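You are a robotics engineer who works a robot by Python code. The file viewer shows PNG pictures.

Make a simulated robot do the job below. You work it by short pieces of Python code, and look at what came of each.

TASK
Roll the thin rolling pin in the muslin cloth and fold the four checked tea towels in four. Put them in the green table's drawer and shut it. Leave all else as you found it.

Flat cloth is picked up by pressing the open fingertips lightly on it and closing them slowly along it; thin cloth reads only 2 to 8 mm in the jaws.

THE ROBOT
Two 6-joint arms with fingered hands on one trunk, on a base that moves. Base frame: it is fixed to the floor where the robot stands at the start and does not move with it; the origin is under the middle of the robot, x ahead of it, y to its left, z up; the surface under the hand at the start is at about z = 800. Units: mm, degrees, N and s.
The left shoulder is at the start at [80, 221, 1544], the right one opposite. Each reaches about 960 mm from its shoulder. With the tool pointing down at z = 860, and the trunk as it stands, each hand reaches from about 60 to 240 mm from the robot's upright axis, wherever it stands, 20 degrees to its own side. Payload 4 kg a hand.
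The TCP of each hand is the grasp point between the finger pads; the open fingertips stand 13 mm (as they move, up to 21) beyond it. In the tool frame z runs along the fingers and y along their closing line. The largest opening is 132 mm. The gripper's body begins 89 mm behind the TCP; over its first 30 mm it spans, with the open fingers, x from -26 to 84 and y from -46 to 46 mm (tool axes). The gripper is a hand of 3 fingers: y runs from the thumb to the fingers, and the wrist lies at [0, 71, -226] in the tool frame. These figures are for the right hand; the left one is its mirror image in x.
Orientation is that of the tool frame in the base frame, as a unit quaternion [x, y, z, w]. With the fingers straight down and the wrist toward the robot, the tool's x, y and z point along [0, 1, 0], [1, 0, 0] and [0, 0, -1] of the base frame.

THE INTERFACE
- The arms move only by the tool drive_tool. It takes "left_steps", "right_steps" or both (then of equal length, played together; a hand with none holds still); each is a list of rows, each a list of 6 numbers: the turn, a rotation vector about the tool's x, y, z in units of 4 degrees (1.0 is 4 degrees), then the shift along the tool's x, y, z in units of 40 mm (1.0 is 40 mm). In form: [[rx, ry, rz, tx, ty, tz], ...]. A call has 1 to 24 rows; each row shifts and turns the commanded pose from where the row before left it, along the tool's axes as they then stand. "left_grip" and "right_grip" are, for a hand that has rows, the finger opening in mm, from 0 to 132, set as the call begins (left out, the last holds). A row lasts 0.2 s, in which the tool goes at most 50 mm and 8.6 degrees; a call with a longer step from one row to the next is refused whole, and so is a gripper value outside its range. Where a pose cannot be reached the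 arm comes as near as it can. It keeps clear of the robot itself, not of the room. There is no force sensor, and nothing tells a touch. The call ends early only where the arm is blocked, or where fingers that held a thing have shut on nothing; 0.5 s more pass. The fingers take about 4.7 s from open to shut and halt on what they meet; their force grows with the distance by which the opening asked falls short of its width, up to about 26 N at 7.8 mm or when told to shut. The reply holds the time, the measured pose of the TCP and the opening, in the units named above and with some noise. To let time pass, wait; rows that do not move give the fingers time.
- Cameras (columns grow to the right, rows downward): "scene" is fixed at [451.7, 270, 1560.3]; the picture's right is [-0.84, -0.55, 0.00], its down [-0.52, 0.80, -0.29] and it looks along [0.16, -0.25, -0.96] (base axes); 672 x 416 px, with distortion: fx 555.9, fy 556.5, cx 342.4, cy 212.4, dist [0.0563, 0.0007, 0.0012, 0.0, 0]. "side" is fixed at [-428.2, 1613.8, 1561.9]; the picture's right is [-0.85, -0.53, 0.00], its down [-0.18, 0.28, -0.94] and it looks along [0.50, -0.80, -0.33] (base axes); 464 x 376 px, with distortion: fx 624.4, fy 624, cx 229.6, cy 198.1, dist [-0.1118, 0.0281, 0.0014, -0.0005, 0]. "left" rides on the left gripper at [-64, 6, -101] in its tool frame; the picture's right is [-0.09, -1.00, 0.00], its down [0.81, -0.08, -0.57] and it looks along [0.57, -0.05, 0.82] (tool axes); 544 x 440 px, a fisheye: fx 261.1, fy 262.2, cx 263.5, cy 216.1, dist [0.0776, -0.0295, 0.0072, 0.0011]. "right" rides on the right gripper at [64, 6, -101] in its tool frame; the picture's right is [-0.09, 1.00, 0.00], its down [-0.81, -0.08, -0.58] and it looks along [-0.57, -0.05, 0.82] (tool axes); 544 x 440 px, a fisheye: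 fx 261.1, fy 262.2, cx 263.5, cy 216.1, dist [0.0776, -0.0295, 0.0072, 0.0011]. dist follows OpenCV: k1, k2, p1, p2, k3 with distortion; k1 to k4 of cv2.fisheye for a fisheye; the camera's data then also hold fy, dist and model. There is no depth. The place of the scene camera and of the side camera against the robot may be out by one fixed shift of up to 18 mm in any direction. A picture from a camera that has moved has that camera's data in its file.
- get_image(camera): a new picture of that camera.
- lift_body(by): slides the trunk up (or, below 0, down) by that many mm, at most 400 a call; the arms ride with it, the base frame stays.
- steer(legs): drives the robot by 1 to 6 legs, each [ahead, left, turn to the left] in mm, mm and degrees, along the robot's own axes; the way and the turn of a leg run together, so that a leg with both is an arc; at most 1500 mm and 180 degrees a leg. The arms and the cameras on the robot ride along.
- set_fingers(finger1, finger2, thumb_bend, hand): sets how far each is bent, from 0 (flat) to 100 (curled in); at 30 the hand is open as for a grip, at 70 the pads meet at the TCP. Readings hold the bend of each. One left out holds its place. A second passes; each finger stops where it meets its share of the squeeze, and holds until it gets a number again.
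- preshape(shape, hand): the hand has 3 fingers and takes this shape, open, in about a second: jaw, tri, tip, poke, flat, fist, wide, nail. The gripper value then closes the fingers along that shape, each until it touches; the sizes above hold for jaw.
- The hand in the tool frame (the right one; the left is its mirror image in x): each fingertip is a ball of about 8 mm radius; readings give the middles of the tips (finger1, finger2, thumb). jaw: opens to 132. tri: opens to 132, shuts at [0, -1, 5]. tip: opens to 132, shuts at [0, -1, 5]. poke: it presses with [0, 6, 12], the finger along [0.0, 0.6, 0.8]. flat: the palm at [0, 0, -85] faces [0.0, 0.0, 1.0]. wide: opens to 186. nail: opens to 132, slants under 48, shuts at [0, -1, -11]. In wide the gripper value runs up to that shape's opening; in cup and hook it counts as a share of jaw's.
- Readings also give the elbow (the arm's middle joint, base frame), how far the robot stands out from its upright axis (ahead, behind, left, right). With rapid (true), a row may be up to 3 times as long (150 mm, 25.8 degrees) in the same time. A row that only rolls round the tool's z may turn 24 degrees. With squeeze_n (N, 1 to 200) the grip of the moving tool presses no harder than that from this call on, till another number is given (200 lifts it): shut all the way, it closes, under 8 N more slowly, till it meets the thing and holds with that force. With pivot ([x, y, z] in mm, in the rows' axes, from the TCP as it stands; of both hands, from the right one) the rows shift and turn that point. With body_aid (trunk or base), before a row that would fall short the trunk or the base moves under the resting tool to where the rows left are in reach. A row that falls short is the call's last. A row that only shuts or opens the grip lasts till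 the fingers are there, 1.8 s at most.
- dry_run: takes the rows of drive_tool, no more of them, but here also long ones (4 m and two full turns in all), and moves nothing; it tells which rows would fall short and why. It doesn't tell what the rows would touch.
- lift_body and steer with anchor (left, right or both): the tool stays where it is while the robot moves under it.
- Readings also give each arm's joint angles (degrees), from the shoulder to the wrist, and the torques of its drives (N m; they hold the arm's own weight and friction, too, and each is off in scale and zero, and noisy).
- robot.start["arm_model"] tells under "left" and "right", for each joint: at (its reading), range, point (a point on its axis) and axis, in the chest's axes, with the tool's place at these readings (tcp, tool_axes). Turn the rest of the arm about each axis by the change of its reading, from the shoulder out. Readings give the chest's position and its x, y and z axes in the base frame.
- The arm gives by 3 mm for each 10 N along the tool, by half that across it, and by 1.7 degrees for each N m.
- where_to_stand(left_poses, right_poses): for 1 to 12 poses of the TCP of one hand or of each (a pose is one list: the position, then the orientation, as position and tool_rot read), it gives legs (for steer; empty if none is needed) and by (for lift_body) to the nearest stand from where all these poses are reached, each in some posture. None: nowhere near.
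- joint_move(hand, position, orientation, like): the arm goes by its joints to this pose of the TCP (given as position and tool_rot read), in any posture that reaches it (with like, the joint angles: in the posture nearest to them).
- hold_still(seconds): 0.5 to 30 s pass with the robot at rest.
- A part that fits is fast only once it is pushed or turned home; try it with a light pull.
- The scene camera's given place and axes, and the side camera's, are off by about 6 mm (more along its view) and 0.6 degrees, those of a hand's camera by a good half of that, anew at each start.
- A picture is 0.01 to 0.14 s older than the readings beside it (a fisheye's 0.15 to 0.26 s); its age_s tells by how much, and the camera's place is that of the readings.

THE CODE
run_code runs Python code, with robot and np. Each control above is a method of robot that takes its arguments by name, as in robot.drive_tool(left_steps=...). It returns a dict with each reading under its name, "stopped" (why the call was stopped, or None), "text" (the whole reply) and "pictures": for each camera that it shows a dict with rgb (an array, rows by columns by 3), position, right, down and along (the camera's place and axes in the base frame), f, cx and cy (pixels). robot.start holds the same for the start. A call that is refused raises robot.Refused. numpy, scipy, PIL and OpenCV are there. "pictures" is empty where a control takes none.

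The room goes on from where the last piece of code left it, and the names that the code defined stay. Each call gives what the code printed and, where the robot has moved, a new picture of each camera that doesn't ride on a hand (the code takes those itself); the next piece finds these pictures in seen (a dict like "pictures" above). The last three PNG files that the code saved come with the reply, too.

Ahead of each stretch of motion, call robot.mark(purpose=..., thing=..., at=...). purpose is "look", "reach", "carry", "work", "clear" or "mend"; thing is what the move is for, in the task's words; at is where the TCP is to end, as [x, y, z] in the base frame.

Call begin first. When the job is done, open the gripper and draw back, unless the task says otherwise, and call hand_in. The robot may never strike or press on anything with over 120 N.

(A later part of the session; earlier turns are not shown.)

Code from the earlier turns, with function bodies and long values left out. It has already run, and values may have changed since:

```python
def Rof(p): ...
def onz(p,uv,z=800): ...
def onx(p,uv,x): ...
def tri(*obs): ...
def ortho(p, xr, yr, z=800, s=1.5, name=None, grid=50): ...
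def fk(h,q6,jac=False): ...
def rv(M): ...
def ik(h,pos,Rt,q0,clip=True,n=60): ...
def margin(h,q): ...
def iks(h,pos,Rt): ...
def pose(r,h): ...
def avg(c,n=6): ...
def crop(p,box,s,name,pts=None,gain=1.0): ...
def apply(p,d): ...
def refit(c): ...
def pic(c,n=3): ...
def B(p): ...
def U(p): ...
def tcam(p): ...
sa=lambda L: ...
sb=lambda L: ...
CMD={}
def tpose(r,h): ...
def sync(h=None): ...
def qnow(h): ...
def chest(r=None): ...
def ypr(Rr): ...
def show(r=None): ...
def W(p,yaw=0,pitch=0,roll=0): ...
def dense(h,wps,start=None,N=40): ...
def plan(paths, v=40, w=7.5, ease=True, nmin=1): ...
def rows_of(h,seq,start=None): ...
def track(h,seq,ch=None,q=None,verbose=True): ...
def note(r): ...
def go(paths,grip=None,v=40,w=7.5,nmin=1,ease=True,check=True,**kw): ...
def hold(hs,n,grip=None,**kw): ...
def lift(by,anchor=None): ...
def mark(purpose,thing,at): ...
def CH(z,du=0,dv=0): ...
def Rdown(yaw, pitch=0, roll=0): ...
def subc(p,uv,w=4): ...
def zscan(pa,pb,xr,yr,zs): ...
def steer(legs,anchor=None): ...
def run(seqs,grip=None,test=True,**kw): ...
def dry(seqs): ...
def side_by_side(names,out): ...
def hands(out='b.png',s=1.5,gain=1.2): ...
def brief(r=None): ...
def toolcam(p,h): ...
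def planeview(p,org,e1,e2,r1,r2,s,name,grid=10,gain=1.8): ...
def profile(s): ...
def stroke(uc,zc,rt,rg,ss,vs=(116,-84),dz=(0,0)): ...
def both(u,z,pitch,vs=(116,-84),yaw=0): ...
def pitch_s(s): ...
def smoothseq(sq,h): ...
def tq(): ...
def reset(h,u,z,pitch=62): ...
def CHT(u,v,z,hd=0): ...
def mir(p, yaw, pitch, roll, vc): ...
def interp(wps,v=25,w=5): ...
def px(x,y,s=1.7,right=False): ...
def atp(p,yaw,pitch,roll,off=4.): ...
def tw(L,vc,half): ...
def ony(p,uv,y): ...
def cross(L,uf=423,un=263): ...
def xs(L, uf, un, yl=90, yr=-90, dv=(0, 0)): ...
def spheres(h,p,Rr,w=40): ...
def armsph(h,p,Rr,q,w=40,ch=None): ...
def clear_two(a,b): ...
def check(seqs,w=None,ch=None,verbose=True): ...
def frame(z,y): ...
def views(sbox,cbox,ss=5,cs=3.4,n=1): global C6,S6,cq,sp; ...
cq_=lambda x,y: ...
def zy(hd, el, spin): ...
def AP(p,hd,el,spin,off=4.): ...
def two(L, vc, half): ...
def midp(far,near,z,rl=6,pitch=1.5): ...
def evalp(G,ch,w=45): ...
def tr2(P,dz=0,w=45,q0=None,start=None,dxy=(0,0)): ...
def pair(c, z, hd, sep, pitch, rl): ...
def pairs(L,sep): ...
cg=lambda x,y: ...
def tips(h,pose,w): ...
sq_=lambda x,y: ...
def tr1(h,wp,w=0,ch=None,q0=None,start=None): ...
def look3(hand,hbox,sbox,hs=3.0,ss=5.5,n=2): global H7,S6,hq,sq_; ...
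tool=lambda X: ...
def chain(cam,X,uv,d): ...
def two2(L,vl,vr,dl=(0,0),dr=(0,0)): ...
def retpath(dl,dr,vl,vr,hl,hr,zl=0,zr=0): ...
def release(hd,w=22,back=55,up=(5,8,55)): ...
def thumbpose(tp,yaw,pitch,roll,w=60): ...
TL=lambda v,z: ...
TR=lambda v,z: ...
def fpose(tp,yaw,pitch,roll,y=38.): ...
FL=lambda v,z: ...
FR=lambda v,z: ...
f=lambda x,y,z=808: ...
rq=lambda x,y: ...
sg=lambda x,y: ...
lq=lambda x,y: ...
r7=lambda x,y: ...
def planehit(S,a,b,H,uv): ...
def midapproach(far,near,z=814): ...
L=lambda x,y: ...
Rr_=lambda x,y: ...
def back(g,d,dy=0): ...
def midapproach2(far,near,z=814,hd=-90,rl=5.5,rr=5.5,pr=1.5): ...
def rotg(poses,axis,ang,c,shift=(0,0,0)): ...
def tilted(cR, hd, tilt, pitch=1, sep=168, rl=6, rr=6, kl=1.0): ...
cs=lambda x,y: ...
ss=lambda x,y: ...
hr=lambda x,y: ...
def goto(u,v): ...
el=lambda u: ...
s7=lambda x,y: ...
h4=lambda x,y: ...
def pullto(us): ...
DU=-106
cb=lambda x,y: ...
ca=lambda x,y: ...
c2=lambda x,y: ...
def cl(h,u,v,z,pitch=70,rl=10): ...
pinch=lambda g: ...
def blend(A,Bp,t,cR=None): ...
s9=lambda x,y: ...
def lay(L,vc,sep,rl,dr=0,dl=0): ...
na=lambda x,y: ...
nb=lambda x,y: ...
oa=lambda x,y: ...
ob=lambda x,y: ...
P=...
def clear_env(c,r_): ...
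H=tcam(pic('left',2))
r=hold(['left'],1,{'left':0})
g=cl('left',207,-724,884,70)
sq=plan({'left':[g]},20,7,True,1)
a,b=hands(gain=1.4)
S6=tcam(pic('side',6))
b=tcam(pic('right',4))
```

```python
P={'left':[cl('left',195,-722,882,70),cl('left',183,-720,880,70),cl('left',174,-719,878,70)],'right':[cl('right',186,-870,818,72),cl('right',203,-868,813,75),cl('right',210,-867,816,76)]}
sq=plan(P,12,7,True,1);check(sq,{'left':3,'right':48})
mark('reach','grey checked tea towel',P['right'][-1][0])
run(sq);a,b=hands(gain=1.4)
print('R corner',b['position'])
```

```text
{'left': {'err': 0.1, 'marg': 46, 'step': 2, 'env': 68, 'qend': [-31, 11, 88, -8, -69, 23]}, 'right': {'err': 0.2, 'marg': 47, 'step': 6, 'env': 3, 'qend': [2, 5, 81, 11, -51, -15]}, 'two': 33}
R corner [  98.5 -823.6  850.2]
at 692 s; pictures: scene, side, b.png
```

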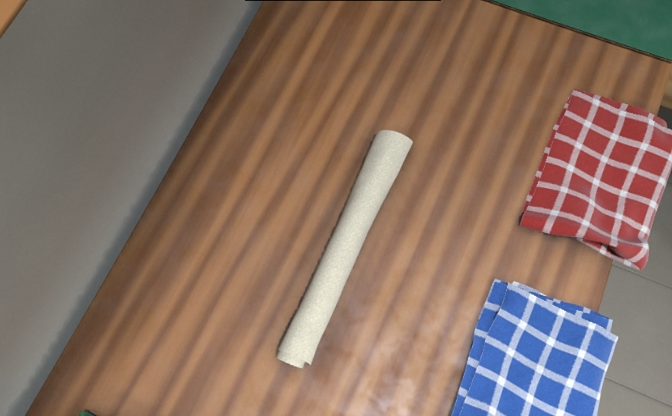

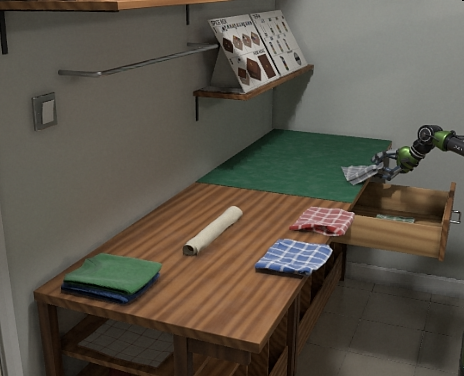

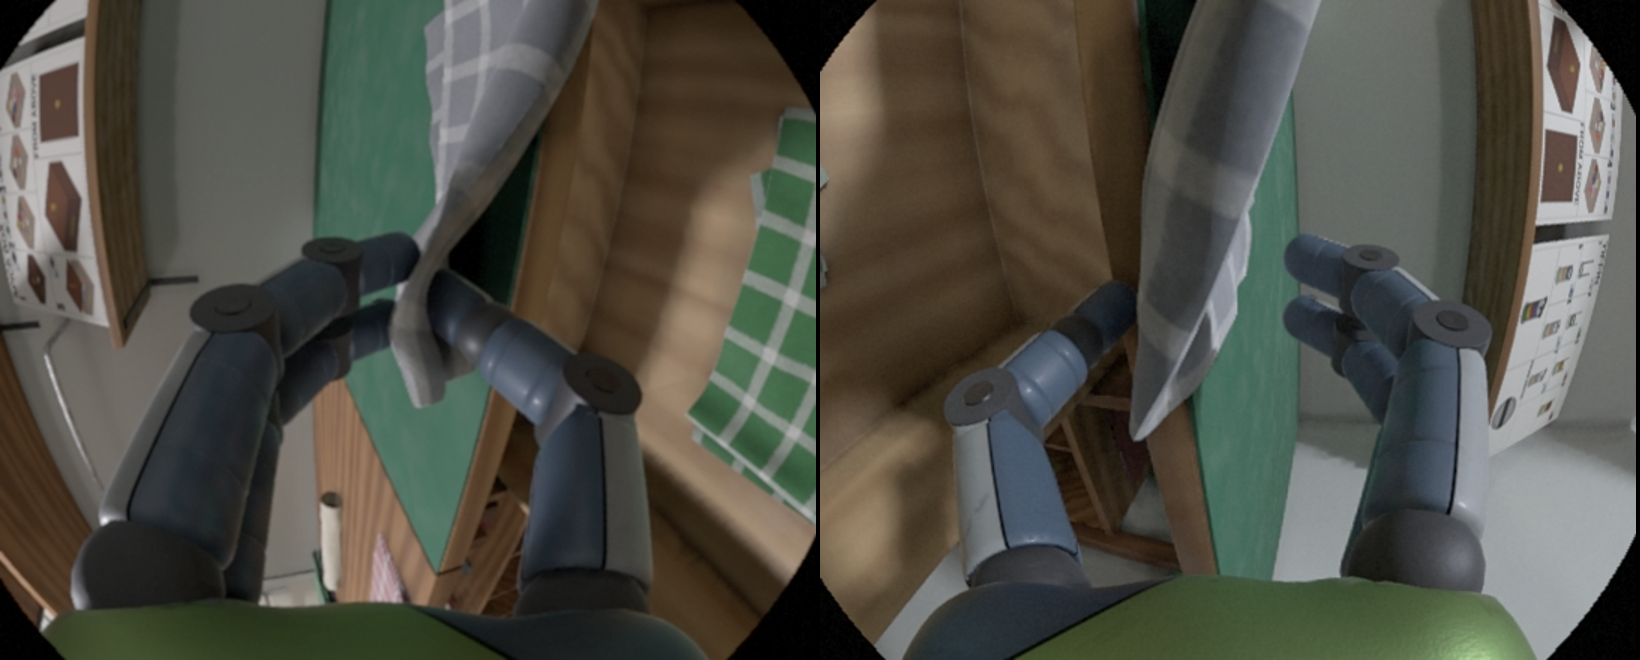

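```python
mark('work','grey checked tea towel',CMD['right'][0])
r=hold(['right'],1,{'right':0});print(r['left_width'],r['right_width'])
a,b=hands(gain=1.4);print(np.linalg.norm(pinch(CMD['left'])-pinch(CMD['right'])))
sp_=163
W1=pair((218,-797),915,0,sp_,68,10);W2=pair((225,-790),965,0,sp_,66,10)
W4=tilted((62,-690,880),-75,76,4,sp_-1,kl=.9)
X=[W1,blend(W2,W4,.12,(212,-850,950)),blend(W2,W4,.5,(135,-770,935)),W4]
sq=plan({h:[x[h] for x in X] for h in('left','right')},30,7,True,1);check(sq,{'left':2,'right':2});print(dry(sq),len(sq['left']))
print([round(float(np.linalg.norm(pinch(a_)-pinch(b_)))) for a_,b_ in zip(sq['left'],sq['right'])])
```

```text
3.1 0.9
164.4506004853737
{'left': {'err': 0.1, 'marg': 4, 'step': 7, 'env': 70, 'qend': [-47, 16, 101, -75, -109, -40]}, 'right': {'err': 0.1, 'marg': 29, 'step': 10, 'env': 15, 'qend': [-19, -15, 97, 90, -32, 0]}, 'two': 18}
[] 18
[162, 160, 161, 163, 164, 163, 163, 164, 166, 166, 162, 156, 152, 151, 152, 155, 159, 162]
at 695 s; pictures: scene, side, b.png
```

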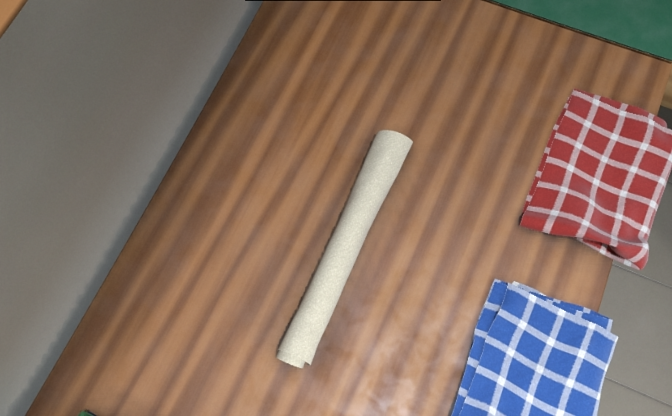

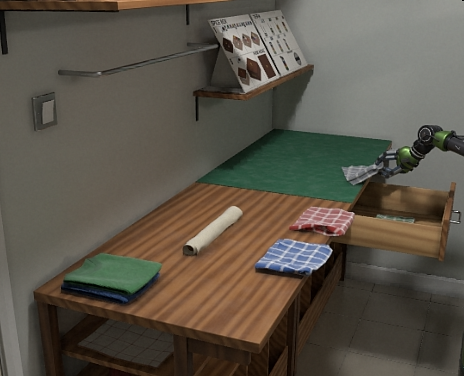

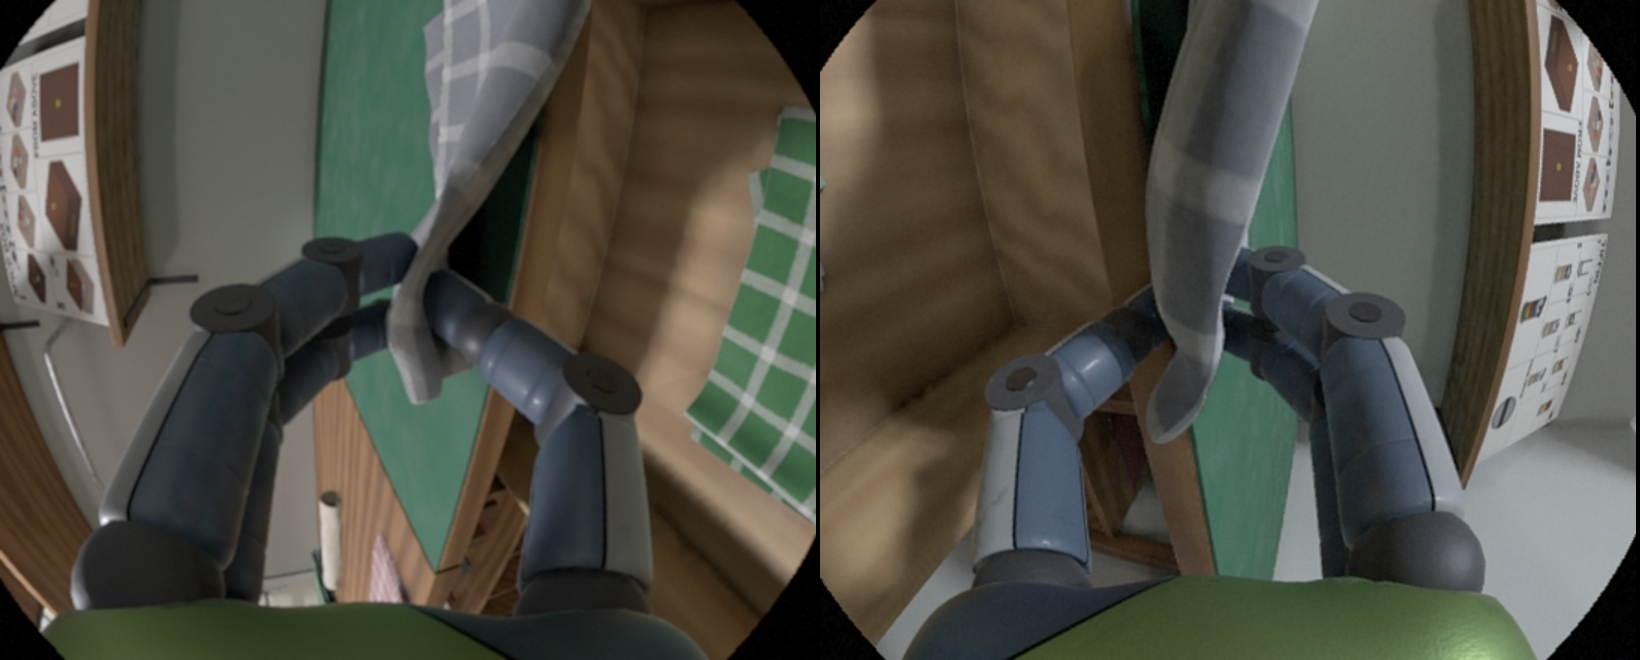

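```python
W1=pair((208,-797),915,0,163,70,10);W2=pair((200,-785),968,0,163,70,10)
for w_ in(W1,W2):w_['right']=(w_['right'][0]+np.array([10,0,0]),w_['right'][1])
sq=plan({h:[W1[h],W2[h]] for h in W1},28,7,True,1);check(sq,{'left':2,'right':2})
mark('carry','grey checked tea towel',W2['right'][0])
r=run(sq);print(r['left_width'],r['right_width'])
a,b=hands(gain=1.4);S6=tcam(pic('side',8));crop(S6,(335,125,405,195),13,'c.png',gain=1.6)
```

```text
{'left': {'err': 0.3, 'marg': 33, 'step': 4, 'env': 70, 'qend': [-27, 15, 97, -6, -82, 18]}, 'right': {'err': 0.3, 'marg': 30, 'step': 6, 'env': 12, 'qend': [2, 9, 105, 9, -85, -9]}, 'two': 31}
3.1 0.5
at 700 s; pictures: scene, side, b.png, c.png
```

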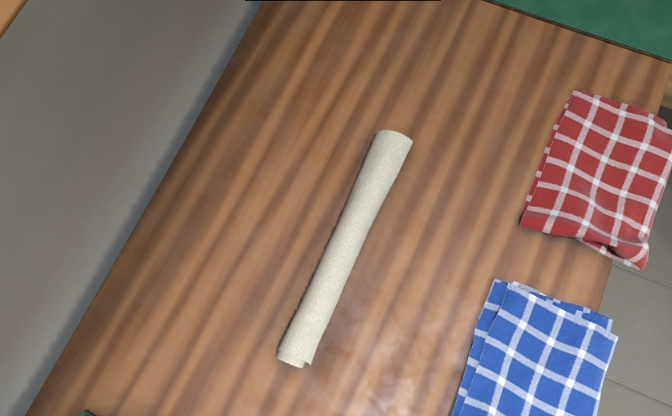

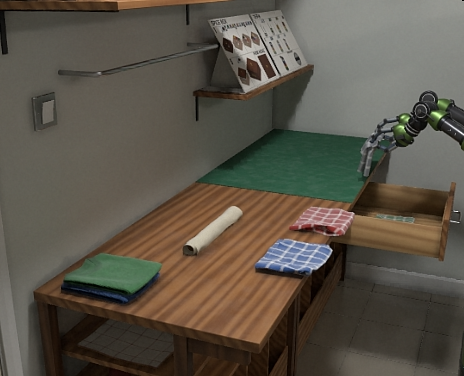

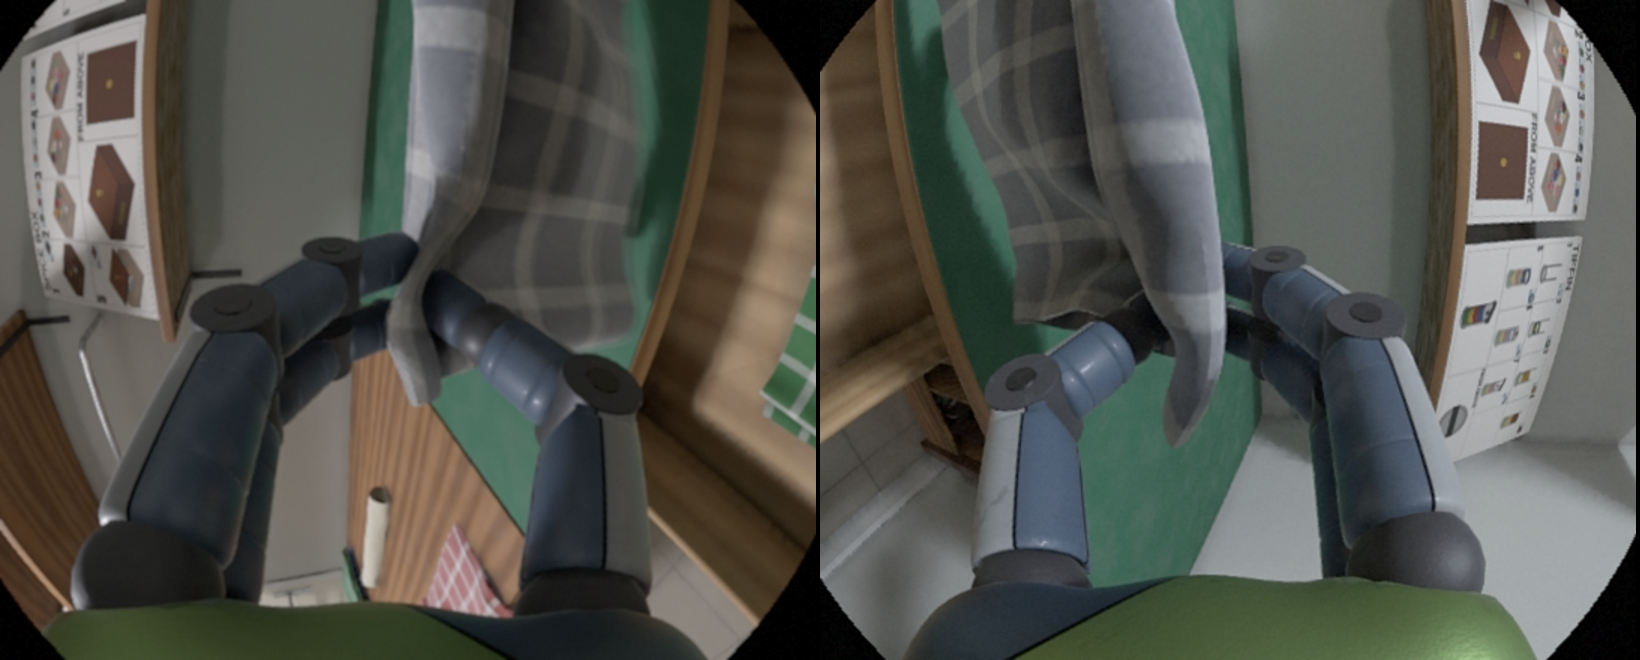

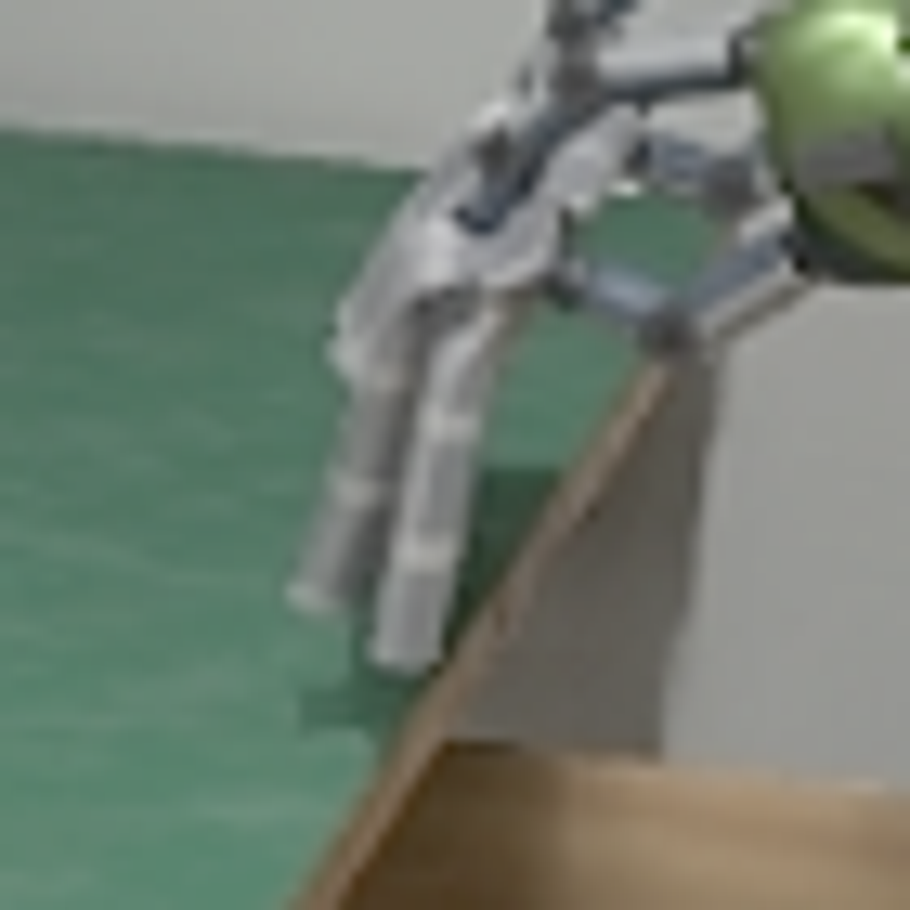

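```python
b=tcam(pic('right',8));a=tcam(pic('left',8));crop(b,(60,0,300,260),5,'a.png',gain=3.2);crop(a,(270,0,480,260),5,'c.png',gain=3.0)
```

```text
at 700 s; pictures: a.png, c.png
```

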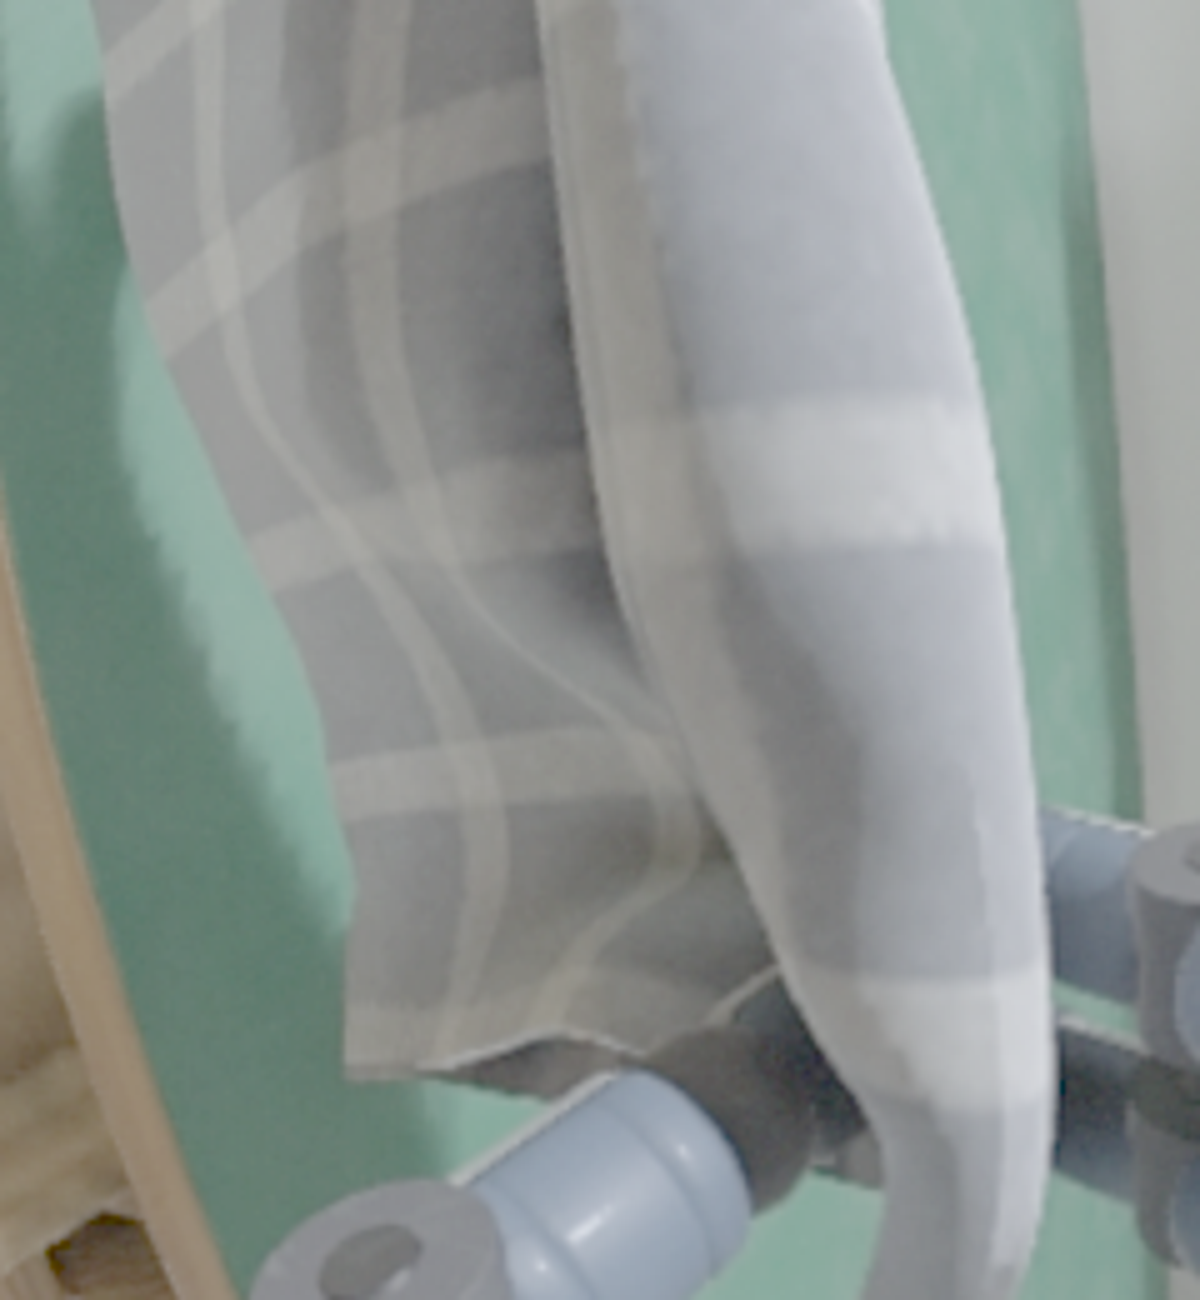

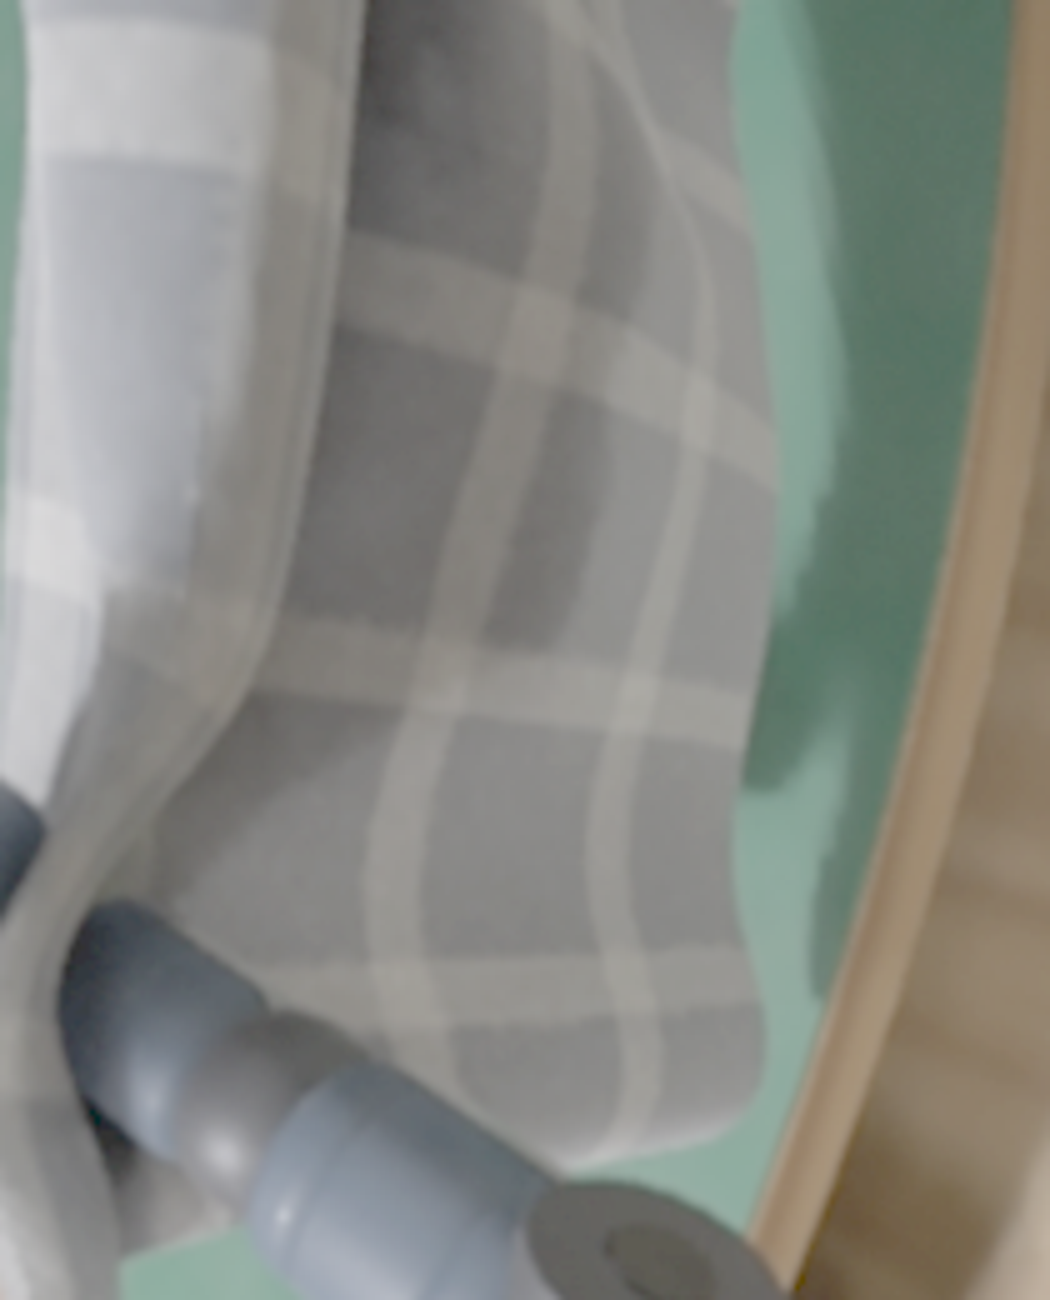

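```python
s13=lambda x,y:(335+x/13-.5,125+y/13-.5)
print(ony(S6,s13(405,668),-680),ony(S6,s13(315,612),-685))
vc=-719
Lg=[(140,900,72),(138,825,75),(160,782,76),(160,762,75),(144,748,69),(117,729,60),(87,702,50),(64,678,43),(51,663,40)]
P=lay(Lg,vc,163,10,10)
for h in P:P[h][0]=(P[h][0][0]+np.array([0,-22,25]),P[h][0][1])
sq=plan(P,21,6,True,1);o=check(sq,{'left':2,'right':2});print(len(sq['left']),dry(sq))
assert min(o['left']['env'],o['right']['env'])>8
mark('carry','grey checked tea towel',P['right'][-1][0])
run(sq)
a,b=hands(gain=1.6);S6=tcam(pic('side',6));crop(S6,(350,150,460,250),9,'c.png',gain=1.7)
```

```text
[[ 211.1 -680.   833.9]] [[ 240.3 -685.   846.4]]
{'left': {'err': 0.1, 'marg': 33, 'step': 6, 'env': 29, 'qend': [-22, 5, 71, 8, -74, 14]}, 'right': {'err': 0.1, 'marg': 31, 'step': 7, 'env': 29, 'qend': [-8, 2, 75, 8, -76, 0]}, 'two': 31}
21 []
at 705 s; pictures: scene, side, b.png, c.png
```

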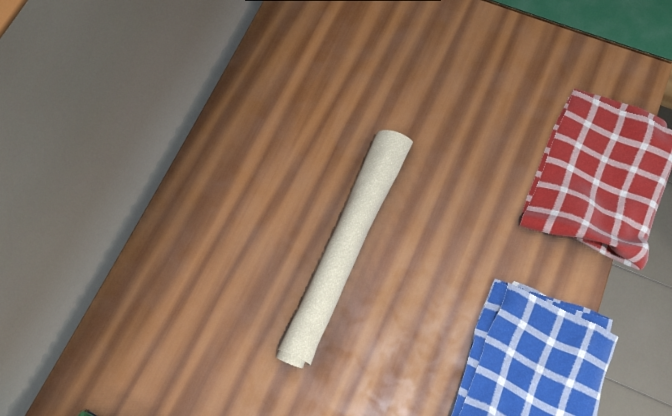

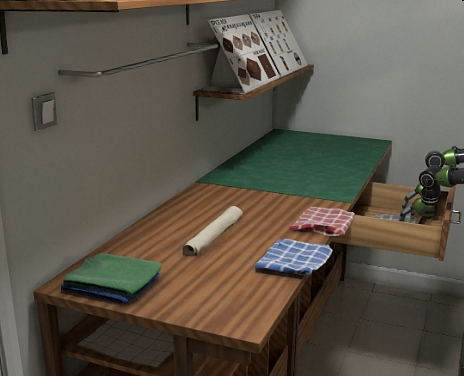

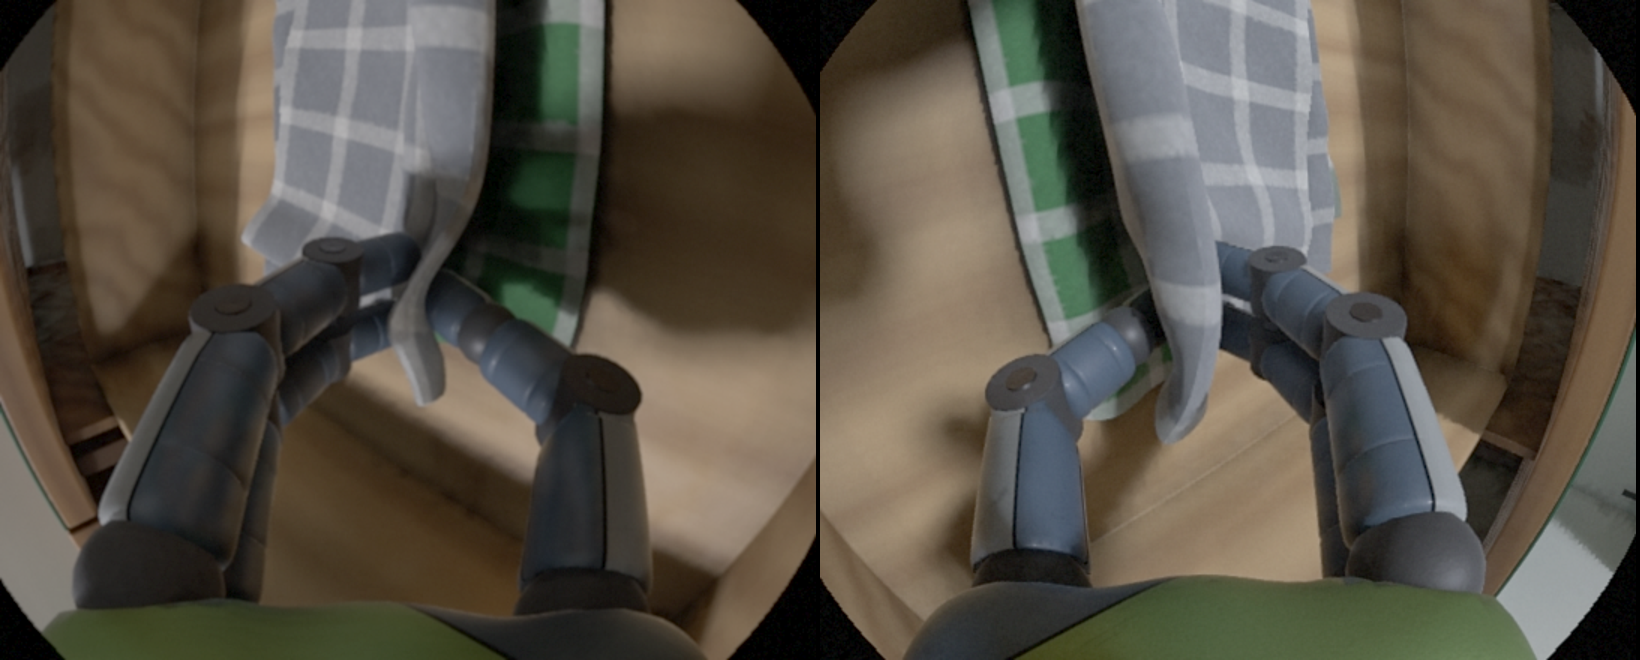

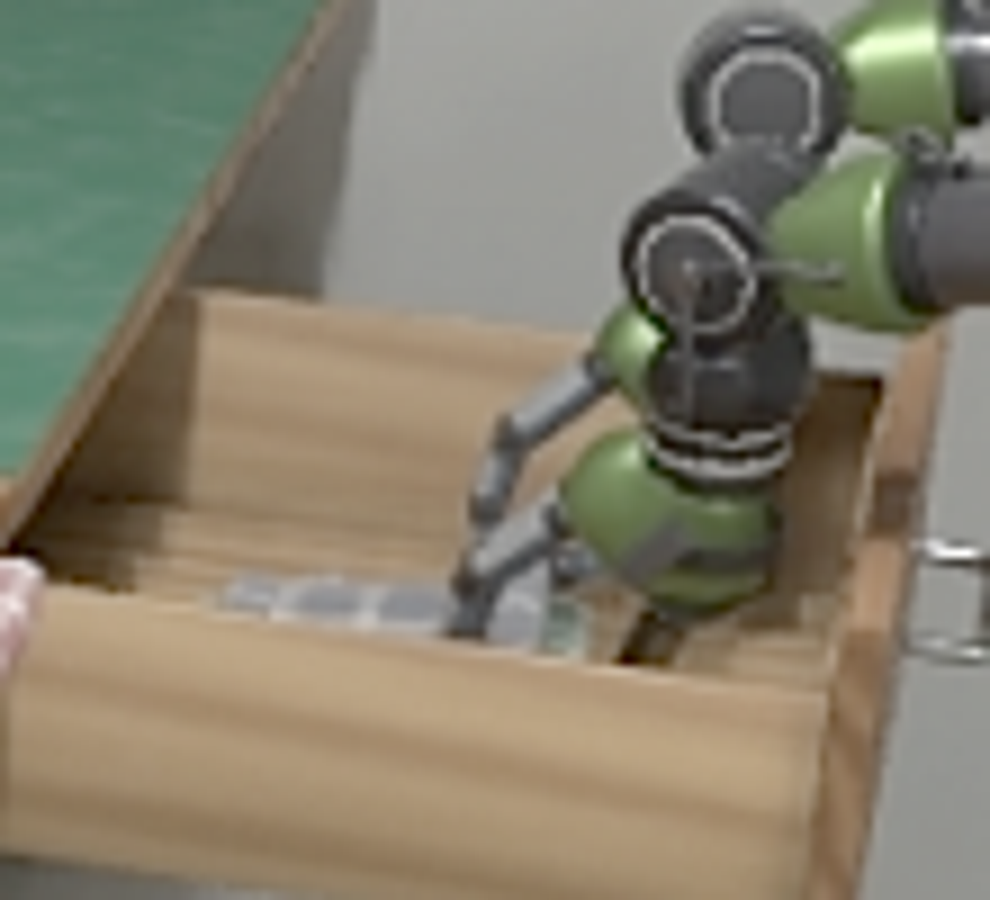

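```python
mark('clear','grey checked tea towel',(60,-800,850))
hold(['left','right'],1,{'left':28,'right':28})
P=lay([(36,666,36),(20,668,30),(14,688,32),(22,742,42),(45,800,52),(70,850,62)],vc,163,10,8)
sq=plan(P,24,6,True,1);o=check(sq,{'left':30,'right':30})
run(sq)
a,b=hands(gain=1.5)
ortho(a,(-20,260),(-880,-560),645,2.6,'l.png');ortho(b,(-20,260),(-880,-560),645,2.6,'r.png');side_by_side(['l.png','r.png'],'a.png')
```

```text
{'left': {'err': 0.1, 'marg': 28, 'step': 7, 'env': 17, 'qend': [-26, -6, 106, -2, -78, 18]}, 'right': {'err': 0.2, 'marg': 25, 'step': 7, 'env': 23, 'qend': [-9, -10, 110, 4, -78, 1]}, 'two': 31}
at 709 s; pictures: scene, side, b.png, a.png
```

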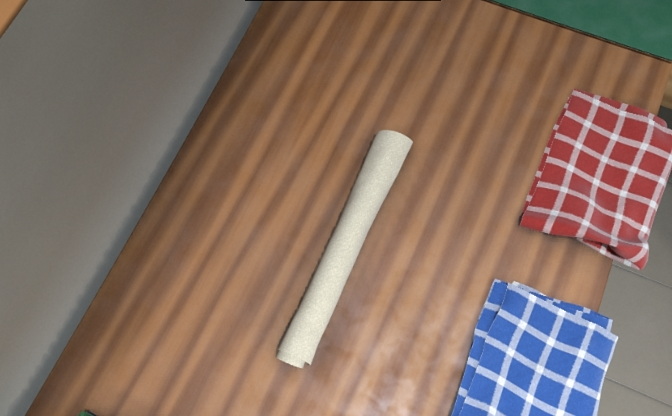

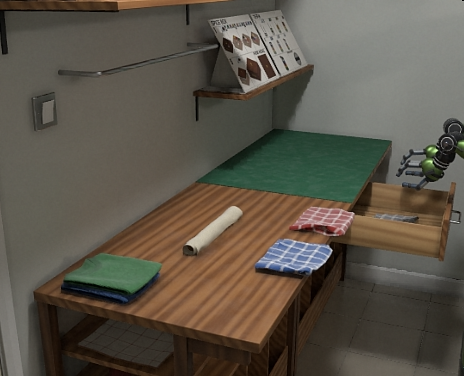

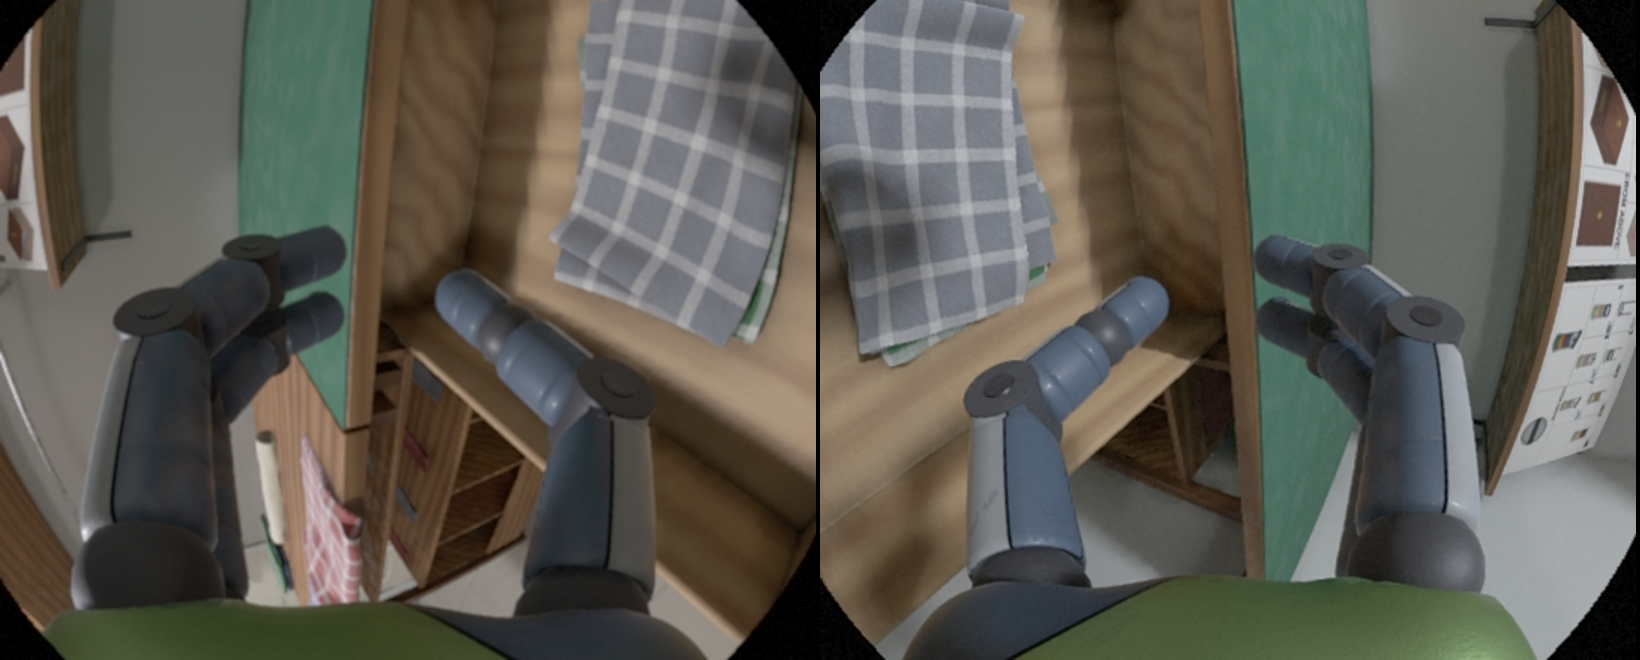

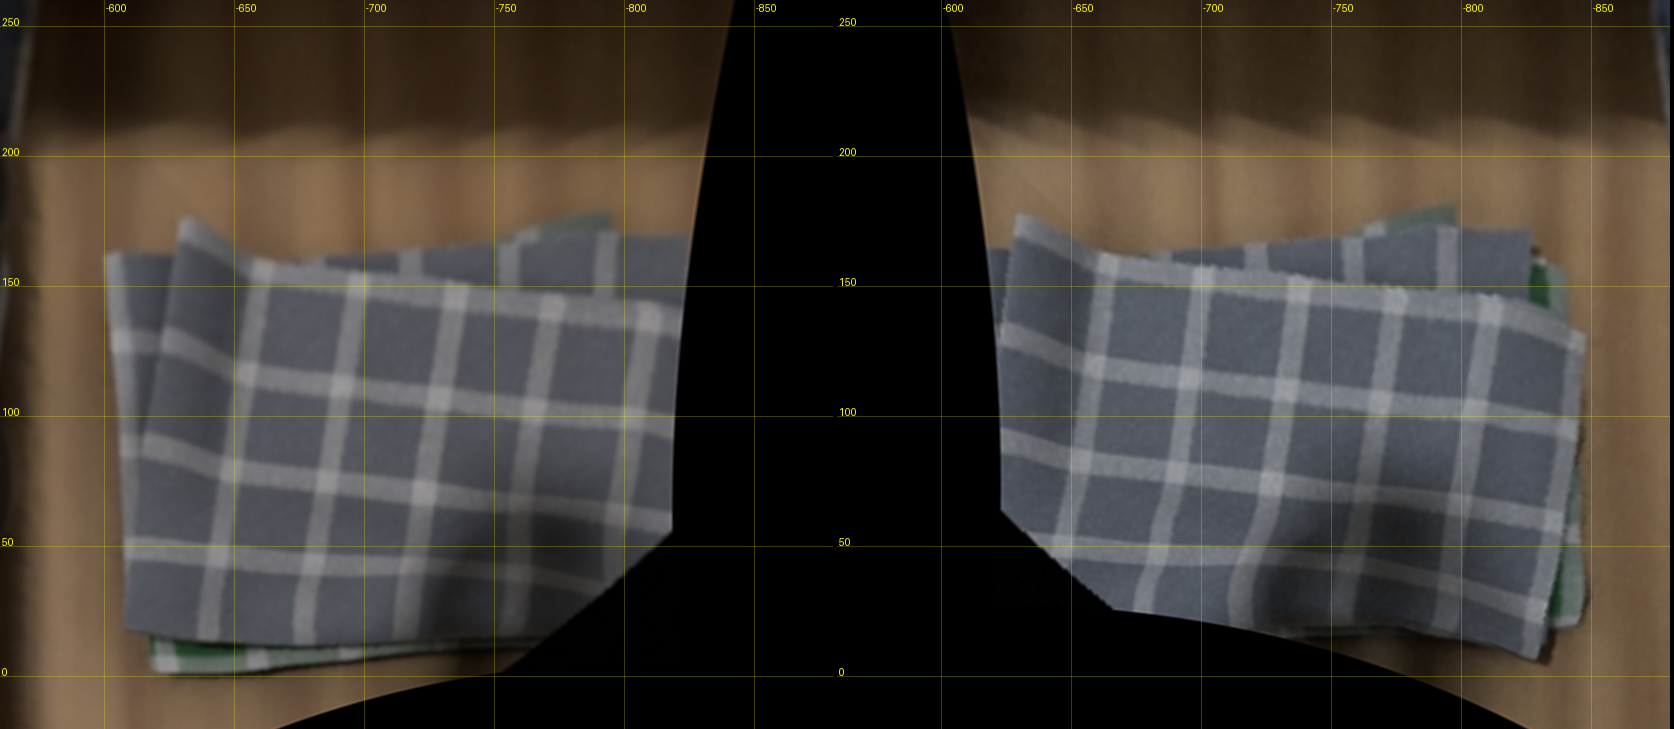

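```python
mark('reach','red checked tea towel',(150,-312,828))
goto(-480,-186);print(chest()[0],CMD['left'][0],CMD['right'][0])
pre=pair((150,-231),822,0,164,70,10)
sq=plan({h:[pre[h]] for h in pre},28,7,True,1);check(sq,{'left':56,'right':56})
run(sq,{'left':56,'right':56})
a,b=hands(gain=1.4)
C6=tcam(pic('scene',3));ortho(C6,(160,420),(-420,-20),805,2.6,'a.png')
a=tcam(pic('left',4));b=tcam(pic('right',4))
crop(b,(200,40,330,260),5,'r.png',gain=2.0);crop(a,(200,40,330,260),5,'l.png',gain=2.0);side_by_side(['l.png','r.png'],'c.png')
```

```text
[-478.6 -180.8 1370.7] [  66.7 -150.3  853.5] [  72.7 -314.3  851.9]
{'left': {'err': 0.1, 'marg': 39, 'step': 5, 'env': 70, 'qend': [-22, 2, 89, -4, -61, 15]}, 'right': {'err': 0.2, 'marg': 39, 'step': 4, 'env': 70, 'qend': [-8, -2, 93, 4, -61, -2]}, 'two': 30}
at 714 s; pictures: scene, side, b.png, a.png, c.png
```

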